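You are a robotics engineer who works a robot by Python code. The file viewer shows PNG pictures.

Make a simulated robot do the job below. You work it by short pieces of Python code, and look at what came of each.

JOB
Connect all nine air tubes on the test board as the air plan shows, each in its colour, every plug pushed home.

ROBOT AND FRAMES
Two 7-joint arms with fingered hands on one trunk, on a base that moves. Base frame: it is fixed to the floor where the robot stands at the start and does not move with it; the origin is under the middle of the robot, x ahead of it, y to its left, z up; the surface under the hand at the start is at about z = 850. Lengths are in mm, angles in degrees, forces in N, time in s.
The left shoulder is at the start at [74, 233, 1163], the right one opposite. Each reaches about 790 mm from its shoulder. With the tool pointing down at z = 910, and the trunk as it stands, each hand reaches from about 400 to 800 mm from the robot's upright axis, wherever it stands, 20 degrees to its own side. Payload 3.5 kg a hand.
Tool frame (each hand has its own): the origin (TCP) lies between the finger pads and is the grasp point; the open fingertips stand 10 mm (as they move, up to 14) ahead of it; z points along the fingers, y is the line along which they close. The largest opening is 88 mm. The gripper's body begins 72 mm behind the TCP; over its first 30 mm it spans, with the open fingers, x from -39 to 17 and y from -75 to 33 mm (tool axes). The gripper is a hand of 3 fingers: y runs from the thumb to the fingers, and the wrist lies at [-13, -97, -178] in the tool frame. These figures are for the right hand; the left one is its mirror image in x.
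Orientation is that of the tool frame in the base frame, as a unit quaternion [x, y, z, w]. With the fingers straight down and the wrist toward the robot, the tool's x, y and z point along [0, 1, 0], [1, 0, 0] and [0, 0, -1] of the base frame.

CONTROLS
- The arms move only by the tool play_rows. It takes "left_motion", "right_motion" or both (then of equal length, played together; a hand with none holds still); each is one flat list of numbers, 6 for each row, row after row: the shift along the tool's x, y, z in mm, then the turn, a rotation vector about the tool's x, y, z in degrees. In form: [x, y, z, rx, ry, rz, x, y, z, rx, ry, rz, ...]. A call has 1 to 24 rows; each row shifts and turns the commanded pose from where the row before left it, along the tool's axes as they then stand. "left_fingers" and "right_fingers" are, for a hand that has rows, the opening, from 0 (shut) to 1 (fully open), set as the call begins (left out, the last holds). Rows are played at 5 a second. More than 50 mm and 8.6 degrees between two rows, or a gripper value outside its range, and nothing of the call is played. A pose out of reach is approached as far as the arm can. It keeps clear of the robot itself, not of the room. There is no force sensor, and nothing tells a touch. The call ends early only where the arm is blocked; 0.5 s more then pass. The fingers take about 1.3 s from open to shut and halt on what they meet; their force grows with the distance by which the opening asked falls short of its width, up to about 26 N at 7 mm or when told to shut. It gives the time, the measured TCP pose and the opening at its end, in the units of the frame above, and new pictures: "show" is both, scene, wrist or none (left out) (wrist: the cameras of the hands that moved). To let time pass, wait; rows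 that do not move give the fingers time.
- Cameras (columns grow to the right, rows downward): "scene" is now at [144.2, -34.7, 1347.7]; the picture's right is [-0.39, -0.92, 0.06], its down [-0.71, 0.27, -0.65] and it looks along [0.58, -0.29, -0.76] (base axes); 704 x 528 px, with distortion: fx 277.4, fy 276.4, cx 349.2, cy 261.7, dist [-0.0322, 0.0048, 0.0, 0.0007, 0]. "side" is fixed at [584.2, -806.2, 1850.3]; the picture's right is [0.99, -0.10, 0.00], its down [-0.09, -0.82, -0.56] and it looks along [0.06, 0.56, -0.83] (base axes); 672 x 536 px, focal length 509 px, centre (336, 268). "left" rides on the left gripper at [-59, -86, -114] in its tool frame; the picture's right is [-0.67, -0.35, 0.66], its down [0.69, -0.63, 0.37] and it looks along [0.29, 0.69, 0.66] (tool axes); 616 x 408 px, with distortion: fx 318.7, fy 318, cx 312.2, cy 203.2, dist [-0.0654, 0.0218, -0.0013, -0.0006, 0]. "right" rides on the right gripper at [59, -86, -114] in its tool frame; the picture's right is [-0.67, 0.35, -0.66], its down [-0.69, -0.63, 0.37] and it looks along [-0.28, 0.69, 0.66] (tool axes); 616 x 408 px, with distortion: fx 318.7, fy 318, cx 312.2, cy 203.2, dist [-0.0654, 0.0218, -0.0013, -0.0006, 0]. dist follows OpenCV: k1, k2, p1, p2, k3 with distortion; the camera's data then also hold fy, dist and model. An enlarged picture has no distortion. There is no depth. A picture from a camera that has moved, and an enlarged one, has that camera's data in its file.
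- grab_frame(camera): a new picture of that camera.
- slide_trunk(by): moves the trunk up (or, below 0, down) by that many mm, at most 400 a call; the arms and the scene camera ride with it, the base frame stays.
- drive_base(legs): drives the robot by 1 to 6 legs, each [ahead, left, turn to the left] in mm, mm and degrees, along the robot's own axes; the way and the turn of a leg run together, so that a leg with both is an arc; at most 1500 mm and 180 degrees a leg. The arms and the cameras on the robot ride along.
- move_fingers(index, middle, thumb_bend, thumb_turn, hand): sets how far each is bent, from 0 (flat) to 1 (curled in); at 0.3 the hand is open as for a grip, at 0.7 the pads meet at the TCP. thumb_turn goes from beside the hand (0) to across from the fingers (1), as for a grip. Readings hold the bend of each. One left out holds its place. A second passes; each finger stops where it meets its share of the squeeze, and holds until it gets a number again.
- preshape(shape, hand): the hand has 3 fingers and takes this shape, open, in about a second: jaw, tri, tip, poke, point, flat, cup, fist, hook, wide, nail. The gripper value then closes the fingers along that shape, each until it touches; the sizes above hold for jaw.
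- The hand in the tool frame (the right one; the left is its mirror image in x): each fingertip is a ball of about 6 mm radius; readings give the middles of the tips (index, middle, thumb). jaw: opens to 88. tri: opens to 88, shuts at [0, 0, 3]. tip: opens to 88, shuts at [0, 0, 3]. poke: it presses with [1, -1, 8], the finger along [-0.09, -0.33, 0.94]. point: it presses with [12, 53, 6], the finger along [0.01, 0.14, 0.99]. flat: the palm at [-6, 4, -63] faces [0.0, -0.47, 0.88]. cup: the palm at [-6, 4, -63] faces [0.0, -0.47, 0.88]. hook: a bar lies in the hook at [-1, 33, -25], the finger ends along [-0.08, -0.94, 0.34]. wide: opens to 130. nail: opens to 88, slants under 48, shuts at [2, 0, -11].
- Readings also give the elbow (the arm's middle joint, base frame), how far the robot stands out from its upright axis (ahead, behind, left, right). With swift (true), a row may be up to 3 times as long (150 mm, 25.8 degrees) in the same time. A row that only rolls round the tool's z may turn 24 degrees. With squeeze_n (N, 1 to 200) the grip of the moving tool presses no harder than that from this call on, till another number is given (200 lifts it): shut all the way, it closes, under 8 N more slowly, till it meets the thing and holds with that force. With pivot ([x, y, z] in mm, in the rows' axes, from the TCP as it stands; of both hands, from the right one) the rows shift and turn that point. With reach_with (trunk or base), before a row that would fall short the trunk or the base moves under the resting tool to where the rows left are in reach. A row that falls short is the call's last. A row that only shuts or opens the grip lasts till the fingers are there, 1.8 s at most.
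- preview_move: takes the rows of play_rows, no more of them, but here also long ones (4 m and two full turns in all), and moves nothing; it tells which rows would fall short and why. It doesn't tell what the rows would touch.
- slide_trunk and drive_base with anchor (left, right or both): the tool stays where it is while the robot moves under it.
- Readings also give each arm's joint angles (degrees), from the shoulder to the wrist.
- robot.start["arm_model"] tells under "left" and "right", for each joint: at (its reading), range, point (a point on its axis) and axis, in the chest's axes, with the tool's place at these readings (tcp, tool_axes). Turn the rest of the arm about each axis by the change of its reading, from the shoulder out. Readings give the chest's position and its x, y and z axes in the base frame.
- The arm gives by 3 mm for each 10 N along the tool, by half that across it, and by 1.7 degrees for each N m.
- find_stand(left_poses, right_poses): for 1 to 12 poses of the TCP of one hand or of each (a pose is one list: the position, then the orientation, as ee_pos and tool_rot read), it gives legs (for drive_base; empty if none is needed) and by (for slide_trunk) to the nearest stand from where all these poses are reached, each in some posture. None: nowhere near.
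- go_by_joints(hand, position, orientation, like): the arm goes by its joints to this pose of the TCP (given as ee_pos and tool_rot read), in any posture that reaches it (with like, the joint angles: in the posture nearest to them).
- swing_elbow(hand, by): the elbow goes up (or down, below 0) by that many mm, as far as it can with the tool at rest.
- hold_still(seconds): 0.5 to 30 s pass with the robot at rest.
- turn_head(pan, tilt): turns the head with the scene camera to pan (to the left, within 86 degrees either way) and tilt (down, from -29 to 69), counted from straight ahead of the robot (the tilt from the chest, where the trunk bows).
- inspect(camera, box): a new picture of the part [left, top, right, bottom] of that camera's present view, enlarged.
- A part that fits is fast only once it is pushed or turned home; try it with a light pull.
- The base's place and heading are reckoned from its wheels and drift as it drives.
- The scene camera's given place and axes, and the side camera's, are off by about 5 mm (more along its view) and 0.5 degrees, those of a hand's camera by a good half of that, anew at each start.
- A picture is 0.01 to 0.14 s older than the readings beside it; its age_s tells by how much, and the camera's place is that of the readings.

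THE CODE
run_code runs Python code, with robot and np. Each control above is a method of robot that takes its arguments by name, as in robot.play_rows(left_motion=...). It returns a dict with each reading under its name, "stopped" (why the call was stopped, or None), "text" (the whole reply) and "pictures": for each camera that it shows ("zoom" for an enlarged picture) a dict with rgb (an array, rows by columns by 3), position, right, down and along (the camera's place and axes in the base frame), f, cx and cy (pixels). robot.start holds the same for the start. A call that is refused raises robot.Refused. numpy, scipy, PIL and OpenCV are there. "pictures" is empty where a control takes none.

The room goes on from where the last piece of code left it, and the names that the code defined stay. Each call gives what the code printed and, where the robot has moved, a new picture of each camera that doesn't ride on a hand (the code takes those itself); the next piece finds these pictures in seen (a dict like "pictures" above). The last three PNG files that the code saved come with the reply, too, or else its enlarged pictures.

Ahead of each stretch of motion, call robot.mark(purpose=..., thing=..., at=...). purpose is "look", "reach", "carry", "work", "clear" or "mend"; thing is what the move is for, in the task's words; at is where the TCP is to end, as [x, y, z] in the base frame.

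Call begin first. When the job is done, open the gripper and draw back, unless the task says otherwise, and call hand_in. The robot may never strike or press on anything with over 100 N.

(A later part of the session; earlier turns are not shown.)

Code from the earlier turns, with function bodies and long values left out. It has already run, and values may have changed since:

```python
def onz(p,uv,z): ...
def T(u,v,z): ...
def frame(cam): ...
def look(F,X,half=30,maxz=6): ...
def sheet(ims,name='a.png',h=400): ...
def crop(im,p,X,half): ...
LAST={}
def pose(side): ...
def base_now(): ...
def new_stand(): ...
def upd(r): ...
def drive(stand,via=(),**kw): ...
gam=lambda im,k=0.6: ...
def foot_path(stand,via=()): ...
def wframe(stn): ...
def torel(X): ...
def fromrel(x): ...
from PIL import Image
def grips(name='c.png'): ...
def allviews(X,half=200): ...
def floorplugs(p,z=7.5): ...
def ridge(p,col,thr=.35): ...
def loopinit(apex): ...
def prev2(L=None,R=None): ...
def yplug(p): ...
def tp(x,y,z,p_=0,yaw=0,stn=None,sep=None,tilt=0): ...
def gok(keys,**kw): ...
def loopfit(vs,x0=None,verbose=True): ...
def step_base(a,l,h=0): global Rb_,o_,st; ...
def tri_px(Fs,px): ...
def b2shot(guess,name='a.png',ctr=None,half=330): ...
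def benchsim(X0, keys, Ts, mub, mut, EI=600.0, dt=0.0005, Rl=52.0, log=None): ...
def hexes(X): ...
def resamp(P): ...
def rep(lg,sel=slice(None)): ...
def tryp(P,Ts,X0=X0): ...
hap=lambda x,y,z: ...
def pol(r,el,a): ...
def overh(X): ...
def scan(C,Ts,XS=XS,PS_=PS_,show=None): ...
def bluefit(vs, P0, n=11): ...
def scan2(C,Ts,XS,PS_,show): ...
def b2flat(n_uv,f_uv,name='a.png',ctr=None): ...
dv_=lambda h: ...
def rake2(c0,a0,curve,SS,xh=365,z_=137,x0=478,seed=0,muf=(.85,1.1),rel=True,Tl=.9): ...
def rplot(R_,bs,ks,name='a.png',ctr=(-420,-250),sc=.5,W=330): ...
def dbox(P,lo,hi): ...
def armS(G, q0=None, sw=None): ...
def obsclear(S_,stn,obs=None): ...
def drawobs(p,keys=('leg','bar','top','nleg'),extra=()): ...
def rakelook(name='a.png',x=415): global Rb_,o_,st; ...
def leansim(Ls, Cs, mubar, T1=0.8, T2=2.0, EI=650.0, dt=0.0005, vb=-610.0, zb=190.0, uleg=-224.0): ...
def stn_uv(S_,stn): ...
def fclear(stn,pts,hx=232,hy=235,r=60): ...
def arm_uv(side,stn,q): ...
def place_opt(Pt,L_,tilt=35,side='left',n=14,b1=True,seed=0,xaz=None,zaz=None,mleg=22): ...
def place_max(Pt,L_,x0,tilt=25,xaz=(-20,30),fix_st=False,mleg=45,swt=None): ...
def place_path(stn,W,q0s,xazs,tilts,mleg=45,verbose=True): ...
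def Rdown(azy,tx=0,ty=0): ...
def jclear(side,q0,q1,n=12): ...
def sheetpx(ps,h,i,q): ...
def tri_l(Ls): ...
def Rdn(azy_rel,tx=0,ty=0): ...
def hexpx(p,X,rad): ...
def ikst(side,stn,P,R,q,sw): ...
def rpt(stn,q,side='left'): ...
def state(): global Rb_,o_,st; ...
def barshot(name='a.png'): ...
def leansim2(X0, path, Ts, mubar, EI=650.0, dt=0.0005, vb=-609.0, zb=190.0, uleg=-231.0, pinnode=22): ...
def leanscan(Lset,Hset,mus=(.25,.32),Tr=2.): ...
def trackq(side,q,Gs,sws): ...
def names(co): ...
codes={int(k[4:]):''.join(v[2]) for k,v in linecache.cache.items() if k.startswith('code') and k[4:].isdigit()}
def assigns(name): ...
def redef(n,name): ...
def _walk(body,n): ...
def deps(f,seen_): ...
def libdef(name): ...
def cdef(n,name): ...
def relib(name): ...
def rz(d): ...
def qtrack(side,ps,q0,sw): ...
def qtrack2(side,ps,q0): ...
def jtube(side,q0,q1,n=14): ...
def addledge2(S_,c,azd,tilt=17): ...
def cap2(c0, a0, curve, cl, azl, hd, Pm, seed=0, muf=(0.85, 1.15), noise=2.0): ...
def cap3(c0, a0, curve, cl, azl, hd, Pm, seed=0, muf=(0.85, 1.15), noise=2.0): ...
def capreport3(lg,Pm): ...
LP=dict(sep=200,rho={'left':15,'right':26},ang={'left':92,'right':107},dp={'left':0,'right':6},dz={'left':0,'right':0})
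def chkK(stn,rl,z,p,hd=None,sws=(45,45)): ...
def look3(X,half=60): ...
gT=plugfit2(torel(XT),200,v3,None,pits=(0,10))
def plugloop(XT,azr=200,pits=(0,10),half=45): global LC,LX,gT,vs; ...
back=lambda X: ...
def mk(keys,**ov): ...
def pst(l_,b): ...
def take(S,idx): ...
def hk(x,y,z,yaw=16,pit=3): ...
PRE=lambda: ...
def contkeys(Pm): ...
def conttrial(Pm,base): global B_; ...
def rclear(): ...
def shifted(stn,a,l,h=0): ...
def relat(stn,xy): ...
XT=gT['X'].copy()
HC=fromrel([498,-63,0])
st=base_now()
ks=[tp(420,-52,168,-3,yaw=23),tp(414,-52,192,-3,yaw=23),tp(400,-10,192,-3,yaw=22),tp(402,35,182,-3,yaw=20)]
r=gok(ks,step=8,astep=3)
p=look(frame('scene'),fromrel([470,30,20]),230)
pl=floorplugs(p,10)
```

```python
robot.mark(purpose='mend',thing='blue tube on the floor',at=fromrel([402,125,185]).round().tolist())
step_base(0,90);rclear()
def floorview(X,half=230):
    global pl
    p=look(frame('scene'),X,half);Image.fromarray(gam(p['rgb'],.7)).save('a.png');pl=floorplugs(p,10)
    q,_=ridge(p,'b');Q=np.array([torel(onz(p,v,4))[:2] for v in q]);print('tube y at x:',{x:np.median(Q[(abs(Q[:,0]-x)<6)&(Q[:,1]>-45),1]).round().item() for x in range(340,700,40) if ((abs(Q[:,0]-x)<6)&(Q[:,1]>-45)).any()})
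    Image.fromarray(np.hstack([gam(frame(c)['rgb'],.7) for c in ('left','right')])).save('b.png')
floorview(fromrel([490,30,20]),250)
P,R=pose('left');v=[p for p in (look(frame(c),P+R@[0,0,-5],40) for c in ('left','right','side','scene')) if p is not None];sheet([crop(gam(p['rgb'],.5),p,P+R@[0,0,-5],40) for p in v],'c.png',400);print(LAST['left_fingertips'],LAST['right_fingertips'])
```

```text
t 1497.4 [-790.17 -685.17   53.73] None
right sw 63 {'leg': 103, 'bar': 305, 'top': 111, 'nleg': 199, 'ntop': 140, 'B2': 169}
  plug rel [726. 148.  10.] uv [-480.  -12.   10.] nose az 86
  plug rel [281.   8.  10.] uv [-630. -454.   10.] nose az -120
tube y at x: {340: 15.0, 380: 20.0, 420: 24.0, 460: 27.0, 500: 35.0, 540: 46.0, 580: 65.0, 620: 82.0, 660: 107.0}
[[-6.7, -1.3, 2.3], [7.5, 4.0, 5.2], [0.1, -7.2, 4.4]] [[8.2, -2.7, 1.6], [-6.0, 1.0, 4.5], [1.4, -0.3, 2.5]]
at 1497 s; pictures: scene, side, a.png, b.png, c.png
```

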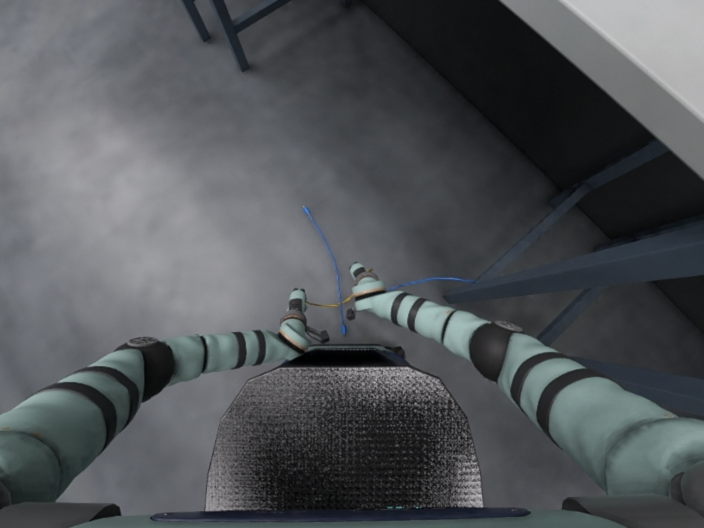

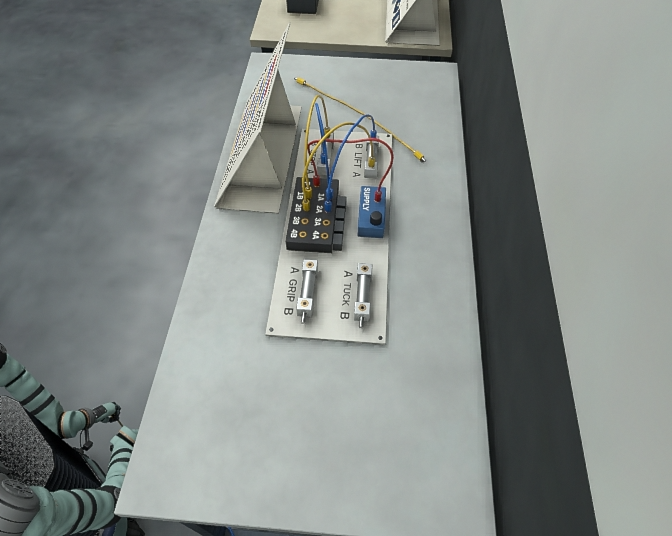

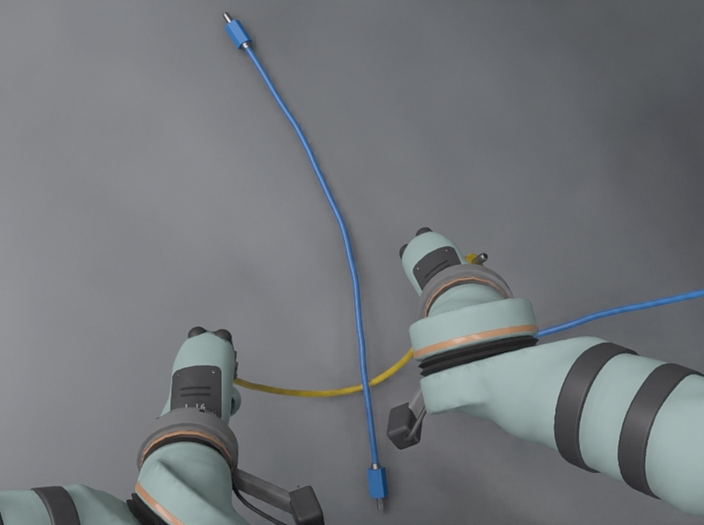

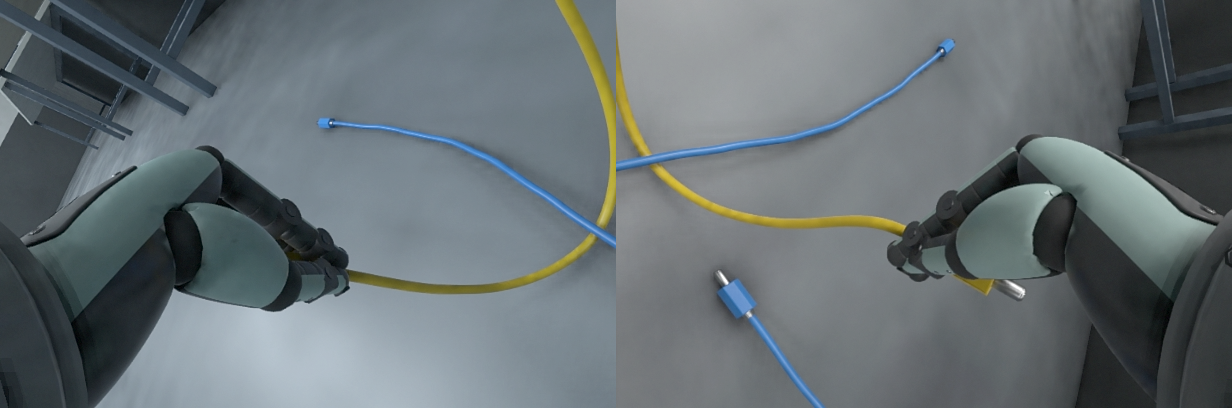

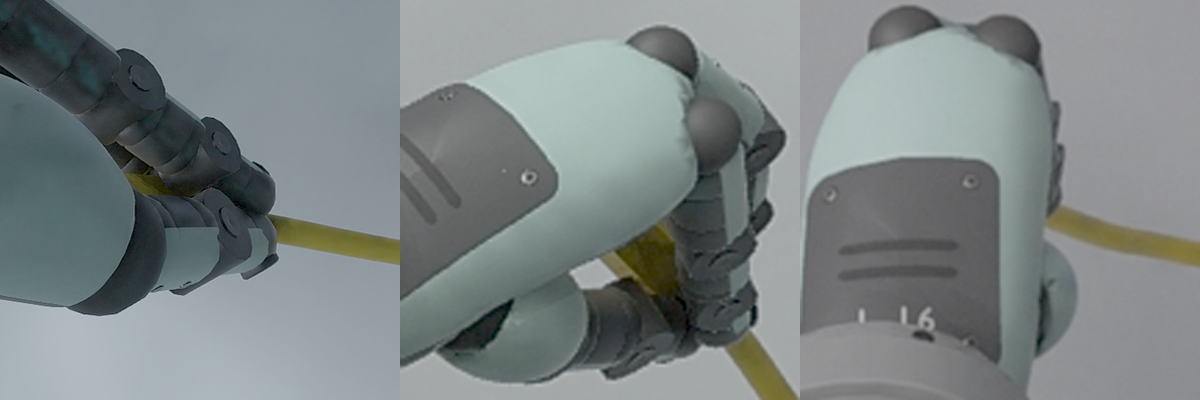

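```python
robot.mark(purpose='mend',thing='blue tube on the floor',at=fromrel([552,42,215]).round().tolist())
ks=[tp(435,28,166,-3,yaw=12),tp(478,26,163,-3,yaw=6),tp(515,32,178,-3,yaw=5),tp(545,38,200,-3,yaw=6),tp(556,40,216,-4,yaw=7)]
r=gok(ks,step=12,astep=3);rclear()
floorview(fromrel([500,30,30]),250)
vs=allviews(fromrel([530,40,100]),160)[:3];LC,LX=loopfit(vs,loopinit(fromrel([505,35,50])));print(LAST['left_fingertips'])
```

```text
NOT PLAYED right hand would fall short: row 3, 4 (row 3: the arm is stretched; short by 28.0 mm and 1.0 degrees; another posture of the arm reaches the last pose; with reach_with the robot looks for a place from which the rows are in reach)
right sw 63 {'leg': 103, 'bar': 305, 'top': 111, 'nleg': 199, 'ntop': 140, 'B2': 169}
  plug rel [726. 149.  10.] uv [-480.  -12.   10.] nose az 86
  plug rel [281.   8.  10.] uv [-630. -454.   10.] nose az -120
tube y at x: {340: 15.0, 380: 20.0, 420: 24.0, 460: 27.0, 500: 35.0, 540: 47.0, 580: 65.0, 620: 83.0, 660: 108.0}
loop (robot frame): [[374, 128, 181], [362, 107, 107], [359, 66, 40], [363, 32, 25], [375, 0, 34], [393, -22, 61], [411, -35, 93], [461, -50, 146], [444, -57, 185]] lowest [363.  32.  25.] len 447 seen [37, 29, 11]
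[[-6.7, -1.3, 2.3], [7.5, 4.0, 5.2], [0.1, -7.2, 4.4]]
at 1497 s; pictures: scene, side, a.png, b.png
```

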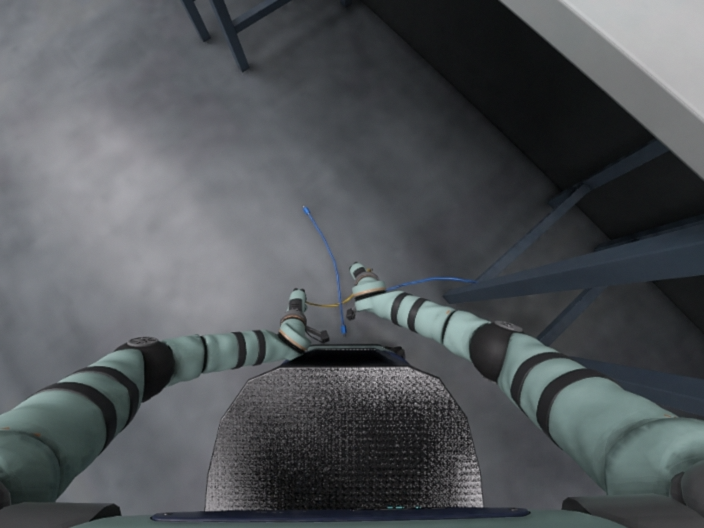

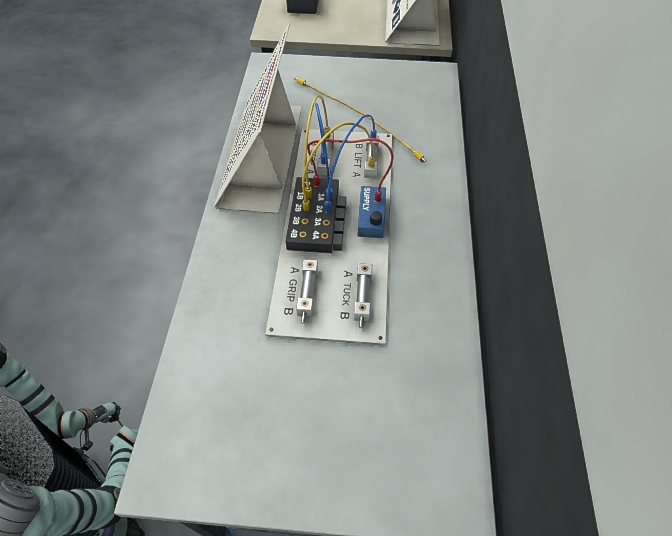

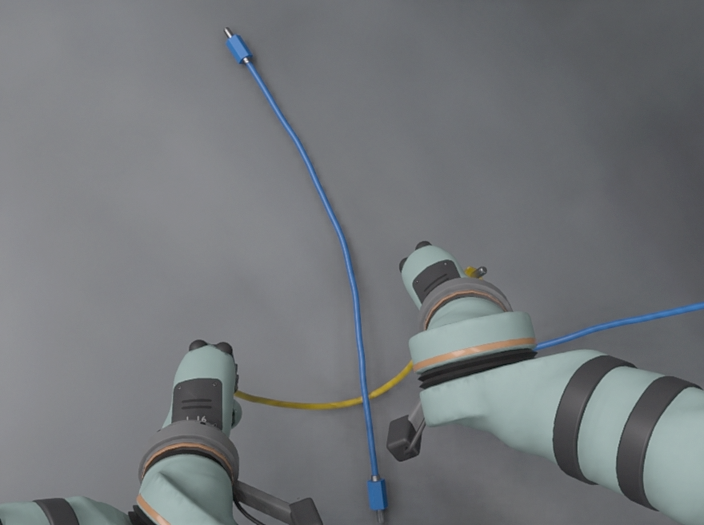

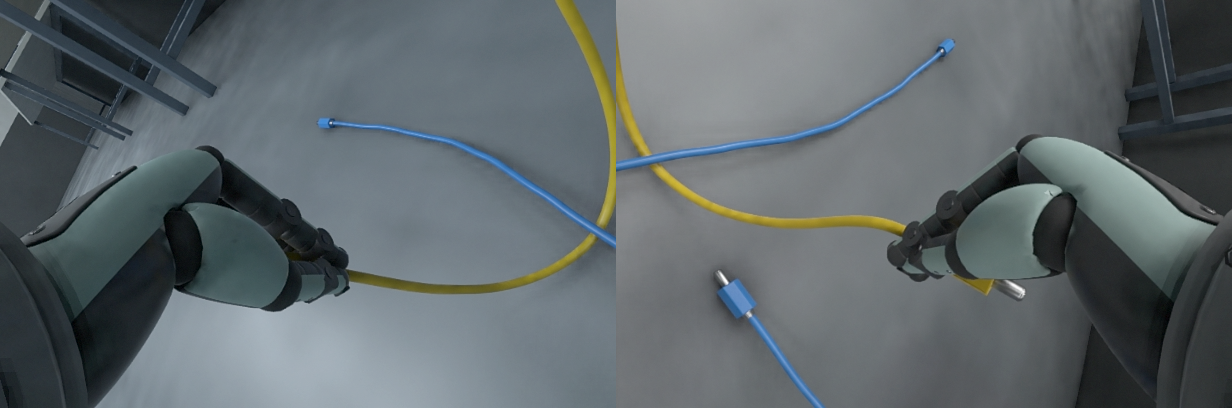

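```python
LP['rho']['right']=22;LP['dp']['right']=9
r=upd(robot.drive_base(legs=[[8.,52.,0.]],anchor='both'));new_stand();st=base_now();o_,Rb_=wframe(st);hc=torel((pose('left')[0]+pose('right')[0])/2);print(r.get('stopped'),st,hc.round());dx,dy=hc[0]-402,hc[1]-35
for dz in (0,8,16):
    ks=[tp(x+dx,y+dy,z+dz*k,p,yaw=yw) for x,y,z,p,yw,k in ((435,28,166,-3,12,0),(478,26,165,-3,5,.5),(515,32,182,-3,4,1),(545,38,202,-3,4,1),(558,40,218,-4,5,1))]
    t=prev2([k['left'] for k in ks],[k['right'] for k in ks]);print(dz,t[:150])
    if t.startswith('every'): r=gok(ks,step=12,astep=3);rclear();break
floorview(fromrel([500,-20,30]),250)
vs=allviews(fromrel([530,-10,100]),160)[:3];LC,LX=loopfit(vs,loopinit(fromrel([495,-15,55])));print(LAST['left_fingertips'])
```

```text
None [-824.09 -646.5    53.53] [394. -15. 185.]
0 every row is in reach
left 22 rows t 1504.0 tcp rel [542.1  88.8 220.6] miss [ 1.1  0.1 -0.4] 0.3 deg grip 0.0 q [ 64  22 -90  54  -2 -47 118] elbow [347. 273. 616.]
right 22 rows t 1504.0 tcp rel [ 560.1 -108.1  220.2] miss [ 0.2  1.3 -0.7] 0.6 deg grip 0.2 q [ 59  18 -63  48  16 -44  54] elbow [ 335. -257.  603.]
right sw 72 {'leg': 91, 'bar': 339, 'top': 123, 'nleg': 250, 'ntop': 189, 'B2': 125}
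  plug rel [731. 108.  10.] uv [-476.    5.   10.] nose az 88
  plug rel [ 393. -141.   10.] uv [-477. -414.   10.] nose az 161
  plug rel [296. -43.  10.] uv [-614. -434.   10.] nose az -121
tube y at x: {340: -38.0, 380: -33.0, 420: -28.0, 460: -22.0, 500: -15.0, 540: -4.0, 580: 16.0, 620: 35.0, 660: 61.0}
loop (robot frame): [[544, 89, 218], [532, 75, 147], [520, 45, 82], [514, 18, 59], [514, -16, 50], [523, -46, 61], [531, -64, 90], [546, -81, 159], [566, -105, 221]] lowest [514. -16.  50.] len 432 seen [49, 41, 51]
[[-6.7, -1.3, 2.3], [7.5, 4.0, 5.2], [0.1, -7.2, 4.4]]
at 1504 s; pictures: scene, side, a.png, b.png
```

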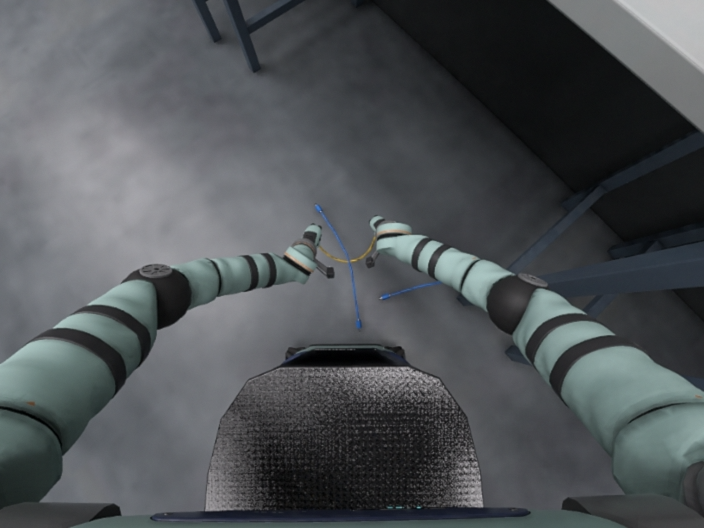

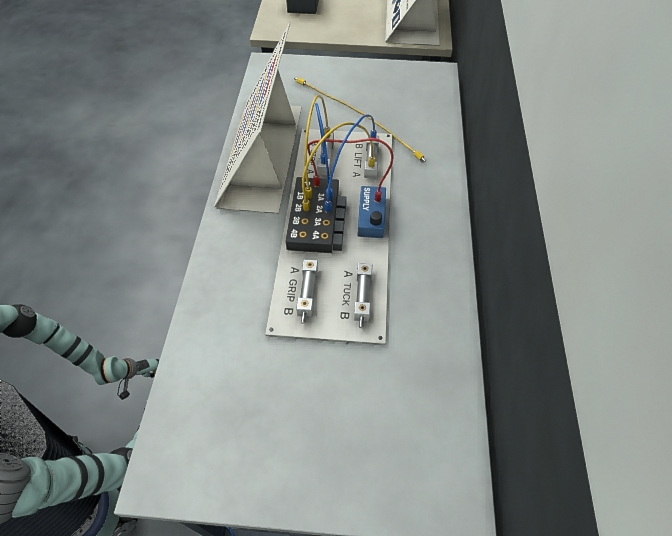

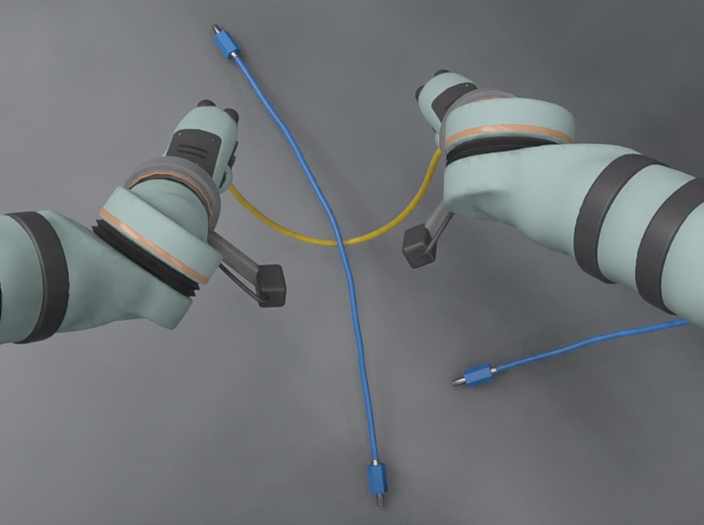

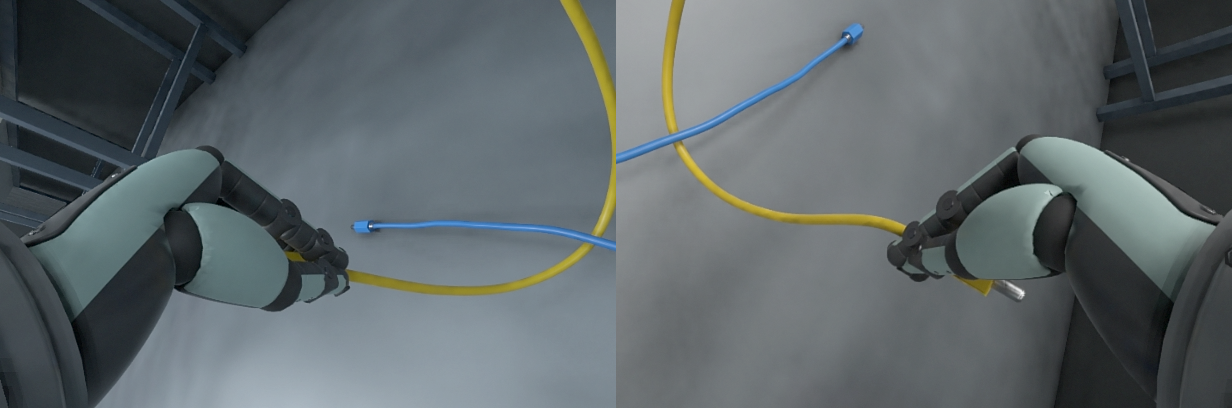

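```python
robot.mark(purpose='mend',thing='blue tube on the floor',at=fromrel([510,0,460]).round().tolist())
r=gok([tp(555,-6,255,-4,yaw=8),tp(548,-2,310,-4,yaw=10),tp(535,2,380,-4,yaw=10),tp(515,0,460,-4,yaw=8)],step=14,astep=3);upd(robot.hold_still(seconds=.7));rclear()
p=look(frame('scene'),fromrel([490,0,200]),260);Image.fromarray(gam(p['rgb'],.7)).save('a.png')
Image.fromarray(np.hstack([gam(frame(c)['rgb'],.7) for c in ('left','right')])).save('b.png');grips('c.png')
```

```text
STOPPED: stopped in row 22 (right hand): the arm was blocked; the commanded pose is now the measured one
SHORT stopped in row 22 (right hand): the arm was blocked; the commanded pose is now the measured one ['stopped in row 22 (right hand): the arm was blocked; the commanded pose is now the measured one']
left 22 rows t 1509.4 tcp rel [503.2 101.2 446.8] miss [  0.9   2.5 -16.2] 0.8 deg grip 0.0 q [ 64  47 -74 119  30 -96 115] elbow [361. 400. 678.]
right 22 rows t 1509.4 tcp rel [530.8 -95.2 447.6] miss [ -0.1   2.2 -15.3] 1.2 deg grip 0.2 q [ 53  36 -47 110  43 -98  59] elbow [ 325. -355.  628.]
right sw 62 {'leg': 11, 'bar': 396, 'top': 84, 'nleg': 187, 'ntop': 164, 'B2': 128}
left 0.0 [0.71, 0.69, 0.7, 1.0] [[-6.7, -1.3, 2.3], [7.5, 4.0, 5.2], [0.1, -7.2, 4.4]]
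right 0.2 [0.71, 0.71, 0.32, 1.0] [[8.2, -2.7, 1.6], [-6.0, 1.0, 4.5], [1.4, -0.3, 2.5]]
at 1513 s; pictures: scene, side, a.png, b.png, c.png
```

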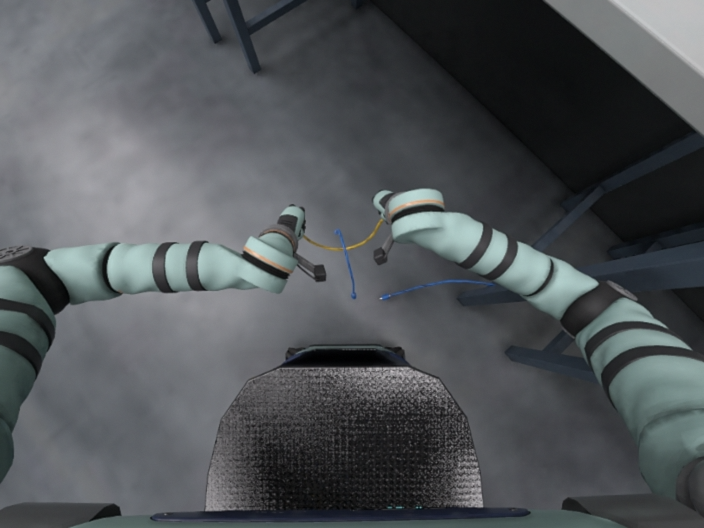

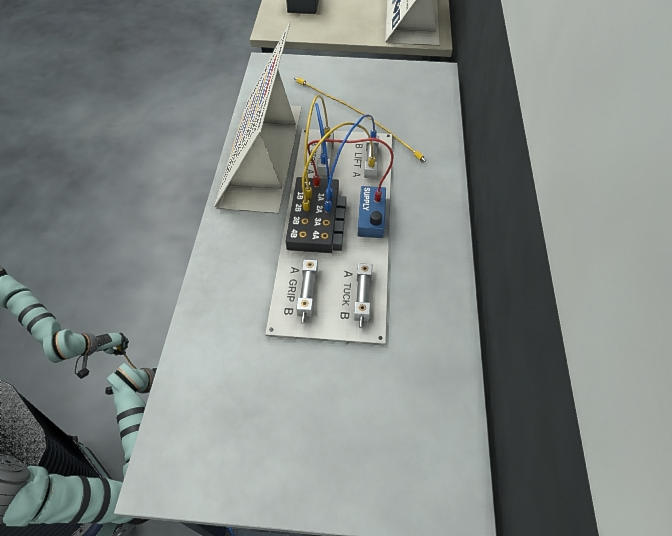

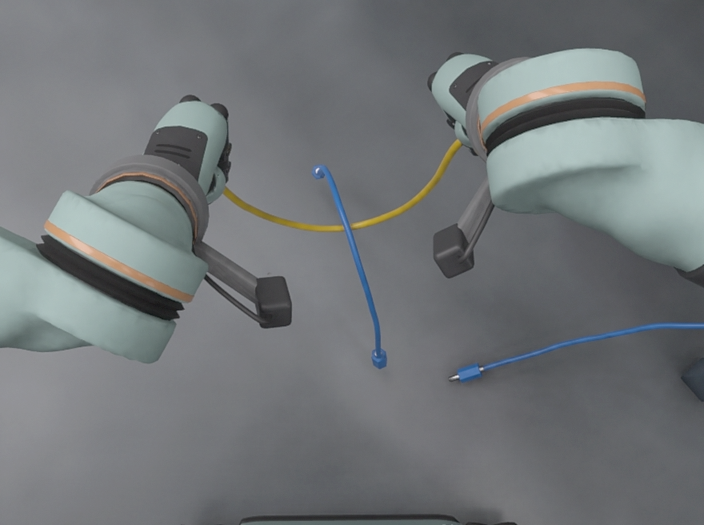

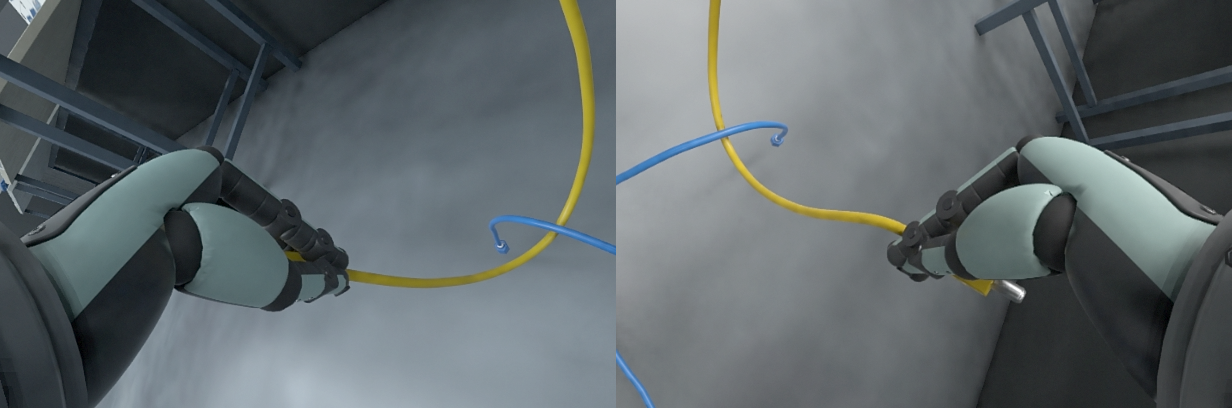

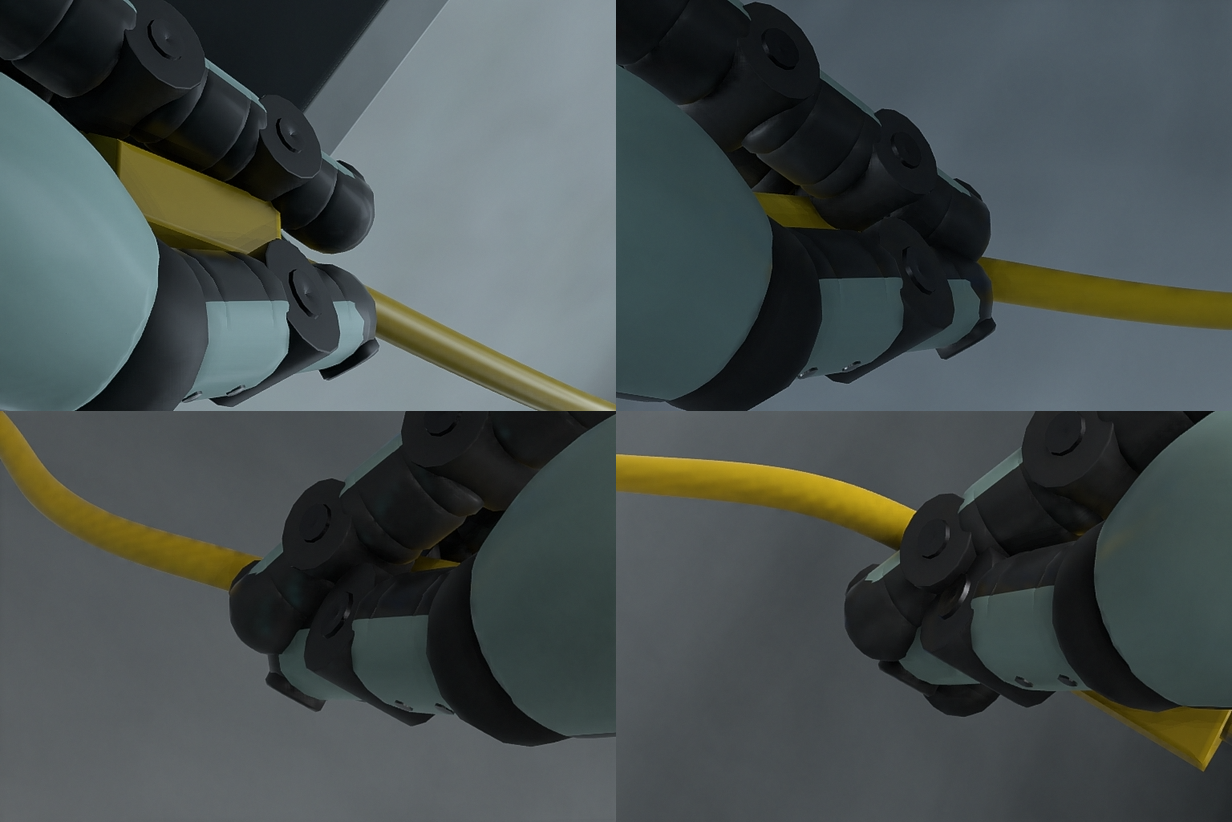

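```python
S_,qs=armS({s_:pose(s_) for s_ in ('left','right')});sB=np.array([-1000.,-500,0]);via=[(-930,-630,48),(-990,-580,28)]
print([obsclear(S_,s_) for s_ in [st,(-860,-641,52)]+via+[sB]]);FP=np.array([[-477,-414.]]);print(foot_path(sB,via=via))
robot.mark(purpose='mend',thing='blue tube',at=T(-485,-500,447).round().tolist())
r=drive(sB,via=via);st=base_now();o_,Rb_=wframe(st);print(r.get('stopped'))
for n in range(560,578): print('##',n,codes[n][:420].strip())
```

```text
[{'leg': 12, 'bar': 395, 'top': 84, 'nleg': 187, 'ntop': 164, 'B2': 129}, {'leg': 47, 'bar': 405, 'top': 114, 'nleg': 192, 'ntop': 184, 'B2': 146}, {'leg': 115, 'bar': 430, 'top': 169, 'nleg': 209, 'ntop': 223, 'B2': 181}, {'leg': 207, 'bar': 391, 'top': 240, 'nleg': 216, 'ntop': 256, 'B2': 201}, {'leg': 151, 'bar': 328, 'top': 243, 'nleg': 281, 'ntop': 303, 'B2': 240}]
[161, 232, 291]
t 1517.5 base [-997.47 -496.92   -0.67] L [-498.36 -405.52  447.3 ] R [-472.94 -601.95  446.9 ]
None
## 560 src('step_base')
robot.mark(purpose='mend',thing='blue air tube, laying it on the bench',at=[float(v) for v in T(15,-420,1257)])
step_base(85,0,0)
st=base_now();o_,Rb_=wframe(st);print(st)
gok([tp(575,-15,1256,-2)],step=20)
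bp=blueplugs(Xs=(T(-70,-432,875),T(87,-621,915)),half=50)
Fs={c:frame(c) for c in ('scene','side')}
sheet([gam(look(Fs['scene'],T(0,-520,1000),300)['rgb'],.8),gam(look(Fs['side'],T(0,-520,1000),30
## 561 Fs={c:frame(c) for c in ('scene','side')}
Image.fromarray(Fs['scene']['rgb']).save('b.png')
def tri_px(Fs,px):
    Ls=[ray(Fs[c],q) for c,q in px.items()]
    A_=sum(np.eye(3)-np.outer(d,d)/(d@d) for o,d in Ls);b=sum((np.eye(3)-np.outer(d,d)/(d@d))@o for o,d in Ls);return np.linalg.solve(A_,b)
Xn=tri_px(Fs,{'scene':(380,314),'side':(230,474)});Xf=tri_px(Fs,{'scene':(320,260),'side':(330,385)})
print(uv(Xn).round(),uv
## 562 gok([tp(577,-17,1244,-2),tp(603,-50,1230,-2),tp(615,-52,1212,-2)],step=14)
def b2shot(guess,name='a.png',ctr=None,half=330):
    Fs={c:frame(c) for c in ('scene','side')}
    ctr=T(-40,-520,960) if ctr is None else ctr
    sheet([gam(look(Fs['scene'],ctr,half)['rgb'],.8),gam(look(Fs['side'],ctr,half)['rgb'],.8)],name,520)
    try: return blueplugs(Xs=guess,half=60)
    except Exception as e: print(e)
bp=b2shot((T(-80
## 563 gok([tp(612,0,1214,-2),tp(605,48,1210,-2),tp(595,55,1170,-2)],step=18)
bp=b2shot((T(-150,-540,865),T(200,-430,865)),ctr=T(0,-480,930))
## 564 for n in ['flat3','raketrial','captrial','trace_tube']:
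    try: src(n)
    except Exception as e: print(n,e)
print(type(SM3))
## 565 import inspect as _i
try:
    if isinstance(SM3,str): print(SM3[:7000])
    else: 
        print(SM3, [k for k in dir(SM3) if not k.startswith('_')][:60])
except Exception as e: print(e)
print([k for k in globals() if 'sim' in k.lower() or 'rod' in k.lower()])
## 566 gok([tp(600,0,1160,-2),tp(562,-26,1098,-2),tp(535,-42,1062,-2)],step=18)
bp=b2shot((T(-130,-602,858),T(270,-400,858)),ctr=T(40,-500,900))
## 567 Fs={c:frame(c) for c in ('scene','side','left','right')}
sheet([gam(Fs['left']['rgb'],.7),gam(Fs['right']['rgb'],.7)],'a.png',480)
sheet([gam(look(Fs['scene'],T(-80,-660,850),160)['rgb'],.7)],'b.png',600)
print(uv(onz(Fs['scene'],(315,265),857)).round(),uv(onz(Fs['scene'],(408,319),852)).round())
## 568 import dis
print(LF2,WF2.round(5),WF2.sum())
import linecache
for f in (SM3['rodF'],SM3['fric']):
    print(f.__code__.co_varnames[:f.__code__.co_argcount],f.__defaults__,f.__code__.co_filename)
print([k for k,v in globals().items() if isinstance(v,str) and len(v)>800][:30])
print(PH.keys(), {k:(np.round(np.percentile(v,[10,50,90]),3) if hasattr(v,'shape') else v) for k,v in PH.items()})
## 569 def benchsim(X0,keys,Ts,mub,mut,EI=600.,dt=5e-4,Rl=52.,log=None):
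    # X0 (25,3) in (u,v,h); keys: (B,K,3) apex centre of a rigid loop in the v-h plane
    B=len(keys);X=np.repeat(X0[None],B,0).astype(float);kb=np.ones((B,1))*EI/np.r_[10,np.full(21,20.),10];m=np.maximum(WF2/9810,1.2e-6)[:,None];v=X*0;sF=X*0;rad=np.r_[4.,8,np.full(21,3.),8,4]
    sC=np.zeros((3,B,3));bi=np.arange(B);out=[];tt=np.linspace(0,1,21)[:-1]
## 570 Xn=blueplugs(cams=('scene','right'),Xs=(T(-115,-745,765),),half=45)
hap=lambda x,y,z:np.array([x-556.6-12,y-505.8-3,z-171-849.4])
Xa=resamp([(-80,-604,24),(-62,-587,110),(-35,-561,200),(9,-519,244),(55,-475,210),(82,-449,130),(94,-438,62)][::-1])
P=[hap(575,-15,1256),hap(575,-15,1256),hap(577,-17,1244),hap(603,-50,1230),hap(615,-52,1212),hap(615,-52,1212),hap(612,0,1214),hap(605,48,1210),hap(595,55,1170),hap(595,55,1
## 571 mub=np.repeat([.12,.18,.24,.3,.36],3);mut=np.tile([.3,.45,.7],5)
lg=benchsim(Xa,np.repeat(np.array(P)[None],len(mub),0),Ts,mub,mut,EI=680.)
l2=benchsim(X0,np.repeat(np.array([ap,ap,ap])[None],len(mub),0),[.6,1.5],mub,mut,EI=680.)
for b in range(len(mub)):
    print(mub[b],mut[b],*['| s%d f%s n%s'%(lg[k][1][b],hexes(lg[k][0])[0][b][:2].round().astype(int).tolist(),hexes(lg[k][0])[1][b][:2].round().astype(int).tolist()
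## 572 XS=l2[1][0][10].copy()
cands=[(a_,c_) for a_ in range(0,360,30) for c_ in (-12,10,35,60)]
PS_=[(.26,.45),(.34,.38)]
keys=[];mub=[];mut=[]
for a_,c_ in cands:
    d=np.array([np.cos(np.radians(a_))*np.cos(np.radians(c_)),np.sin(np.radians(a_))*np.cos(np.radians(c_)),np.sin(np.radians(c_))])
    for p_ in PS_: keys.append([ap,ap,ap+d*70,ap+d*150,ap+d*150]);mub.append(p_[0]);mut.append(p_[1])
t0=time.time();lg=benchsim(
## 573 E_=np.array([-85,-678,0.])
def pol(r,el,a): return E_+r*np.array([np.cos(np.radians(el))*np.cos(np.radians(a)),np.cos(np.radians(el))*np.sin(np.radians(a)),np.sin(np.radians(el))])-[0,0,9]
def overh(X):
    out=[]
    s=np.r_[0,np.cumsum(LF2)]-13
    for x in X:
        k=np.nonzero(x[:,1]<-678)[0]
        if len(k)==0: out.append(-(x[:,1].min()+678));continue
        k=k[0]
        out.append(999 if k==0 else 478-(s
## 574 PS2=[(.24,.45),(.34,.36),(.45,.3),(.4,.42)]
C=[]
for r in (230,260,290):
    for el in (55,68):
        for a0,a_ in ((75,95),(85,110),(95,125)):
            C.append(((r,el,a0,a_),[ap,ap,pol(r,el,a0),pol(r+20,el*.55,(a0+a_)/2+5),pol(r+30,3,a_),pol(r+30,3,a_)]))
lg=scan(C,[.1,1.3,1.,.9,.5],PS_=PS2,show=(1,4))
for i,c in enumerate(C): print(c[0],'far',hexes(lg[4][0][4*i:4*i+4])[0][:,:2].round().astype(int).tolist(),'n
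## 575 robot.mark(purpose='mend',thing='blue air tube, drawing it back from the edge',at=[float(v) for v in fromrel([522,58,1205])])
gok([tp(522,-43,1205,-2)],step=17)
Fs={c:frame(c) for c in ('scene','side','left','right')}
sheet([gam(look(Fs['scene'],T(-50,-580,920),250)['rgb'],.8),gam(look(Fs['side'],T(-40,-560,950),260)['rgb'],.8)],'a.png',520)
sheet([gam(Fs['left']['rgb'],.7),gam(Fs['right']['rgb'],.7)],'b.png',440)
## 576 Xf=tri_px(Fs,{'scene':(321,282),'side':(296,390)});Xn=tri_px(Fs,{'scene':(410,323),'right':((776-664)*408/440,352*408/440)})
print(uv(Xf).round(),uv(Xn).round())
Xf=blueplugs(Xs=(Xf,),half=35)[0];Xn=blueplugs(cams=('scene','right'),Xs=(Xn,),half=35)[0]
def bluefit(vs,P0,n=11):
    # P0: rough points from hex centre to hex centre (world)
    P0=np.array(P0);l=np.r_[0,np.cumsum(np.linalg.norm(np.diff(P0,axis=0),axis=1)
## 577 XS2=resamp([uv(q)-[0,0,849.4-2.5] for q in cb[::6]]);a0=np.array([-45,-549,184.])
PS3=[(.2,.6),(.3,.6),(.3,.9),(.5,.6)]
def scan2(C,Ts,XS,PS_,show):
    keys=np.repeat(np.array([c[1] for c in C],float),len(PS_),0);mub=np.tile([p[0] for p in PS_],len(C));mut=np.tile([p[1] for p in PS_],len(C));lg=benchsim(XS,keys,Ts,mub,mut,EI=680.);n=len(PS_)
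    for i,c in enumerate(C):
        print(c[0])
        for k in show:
at 1518 s; pictures: scene, side
```

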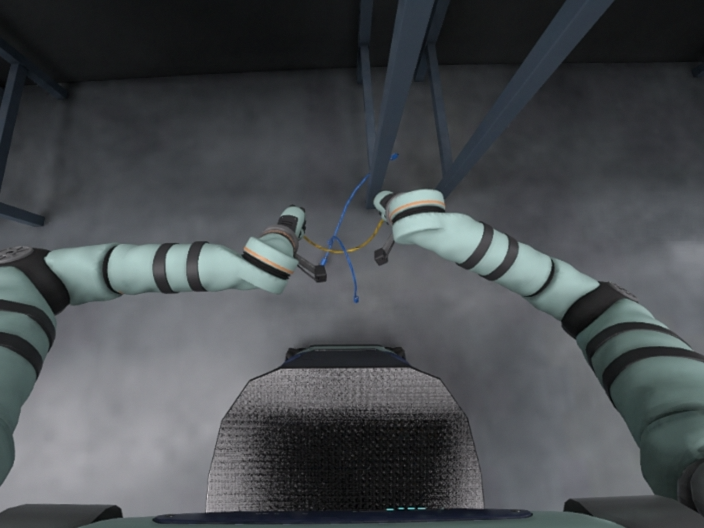

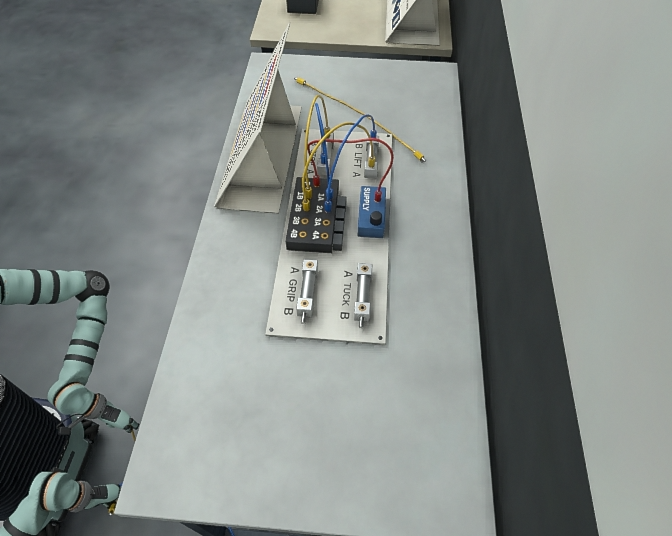

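```python
robot.mark(purpose='carry',thing='blue tube',at=fromrel([545,0,1295]).round().tolist())
r=upd(robot.slide_trunk(by=400));print(r.get('stopped'),LAST['trunk travel left (down, up)'],[torel(pose(s_)[0]).round() for s_ in ('left','right')],[np.round(LAST[s_+'_joint angles']).astype(int) for s_ in ('left','right')])
st=base_now();o_,Rb_=wframe(st)
if r.get('stopped') is None:
    r=gok([tp(520,0,1060,-4,yaw=0),tp(555,0,1292,-4,yaw=-6)],step=28)
upd(robot.hold_still(seconds=.6));grips('c.png')
Fs={c:frame(c) for c in ('scene','side')};Image.fromarray(Fs['scene']['rgb']).save('a.png')
```

```text
None [-402.0, 53.0] [array([499.,  97., 846.]), array([525., -98., 846.])] [array([ 28,  17, -45,  75,  17, -63,  65]), array([ 39,  13, -43,  59,  36, -65,  26])]
left 21 rows t 1529.3 tcp rel [ 566.3   98.1 1295.7] miss [ 0.9 -1.3  0.7] 0.2 deg grip 0.0 q [  70   24  -17   87   82 -127   64] elbow [ 318.  288. 1269.]
right 21 rows t 1529.3 tcp rel [ 546.5 -100.  1294.8] miss [ 1.5 -1.6 -0.1] 0.4 deg grip 0.2 q [  82   28  -34   78  103 -143   81] elbow [ 330. -277. 1334.]
left 0.0 [0.72, 0.69, 0.7, 1.0] [[-6.0, -2.9, 1.6], [6.5, 3.5, 5.8], [-1.4, -7.3, 3.3]]
right 0.2 [0.71, 0.71, 0.7, 1.0] [[8.2, -2.7, 1.6], [-5.3, 0.0, 4.4], [0.8, 1.3, 2.2]]
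at 1530 s; pictures: scene, side, c.png, a.png
```

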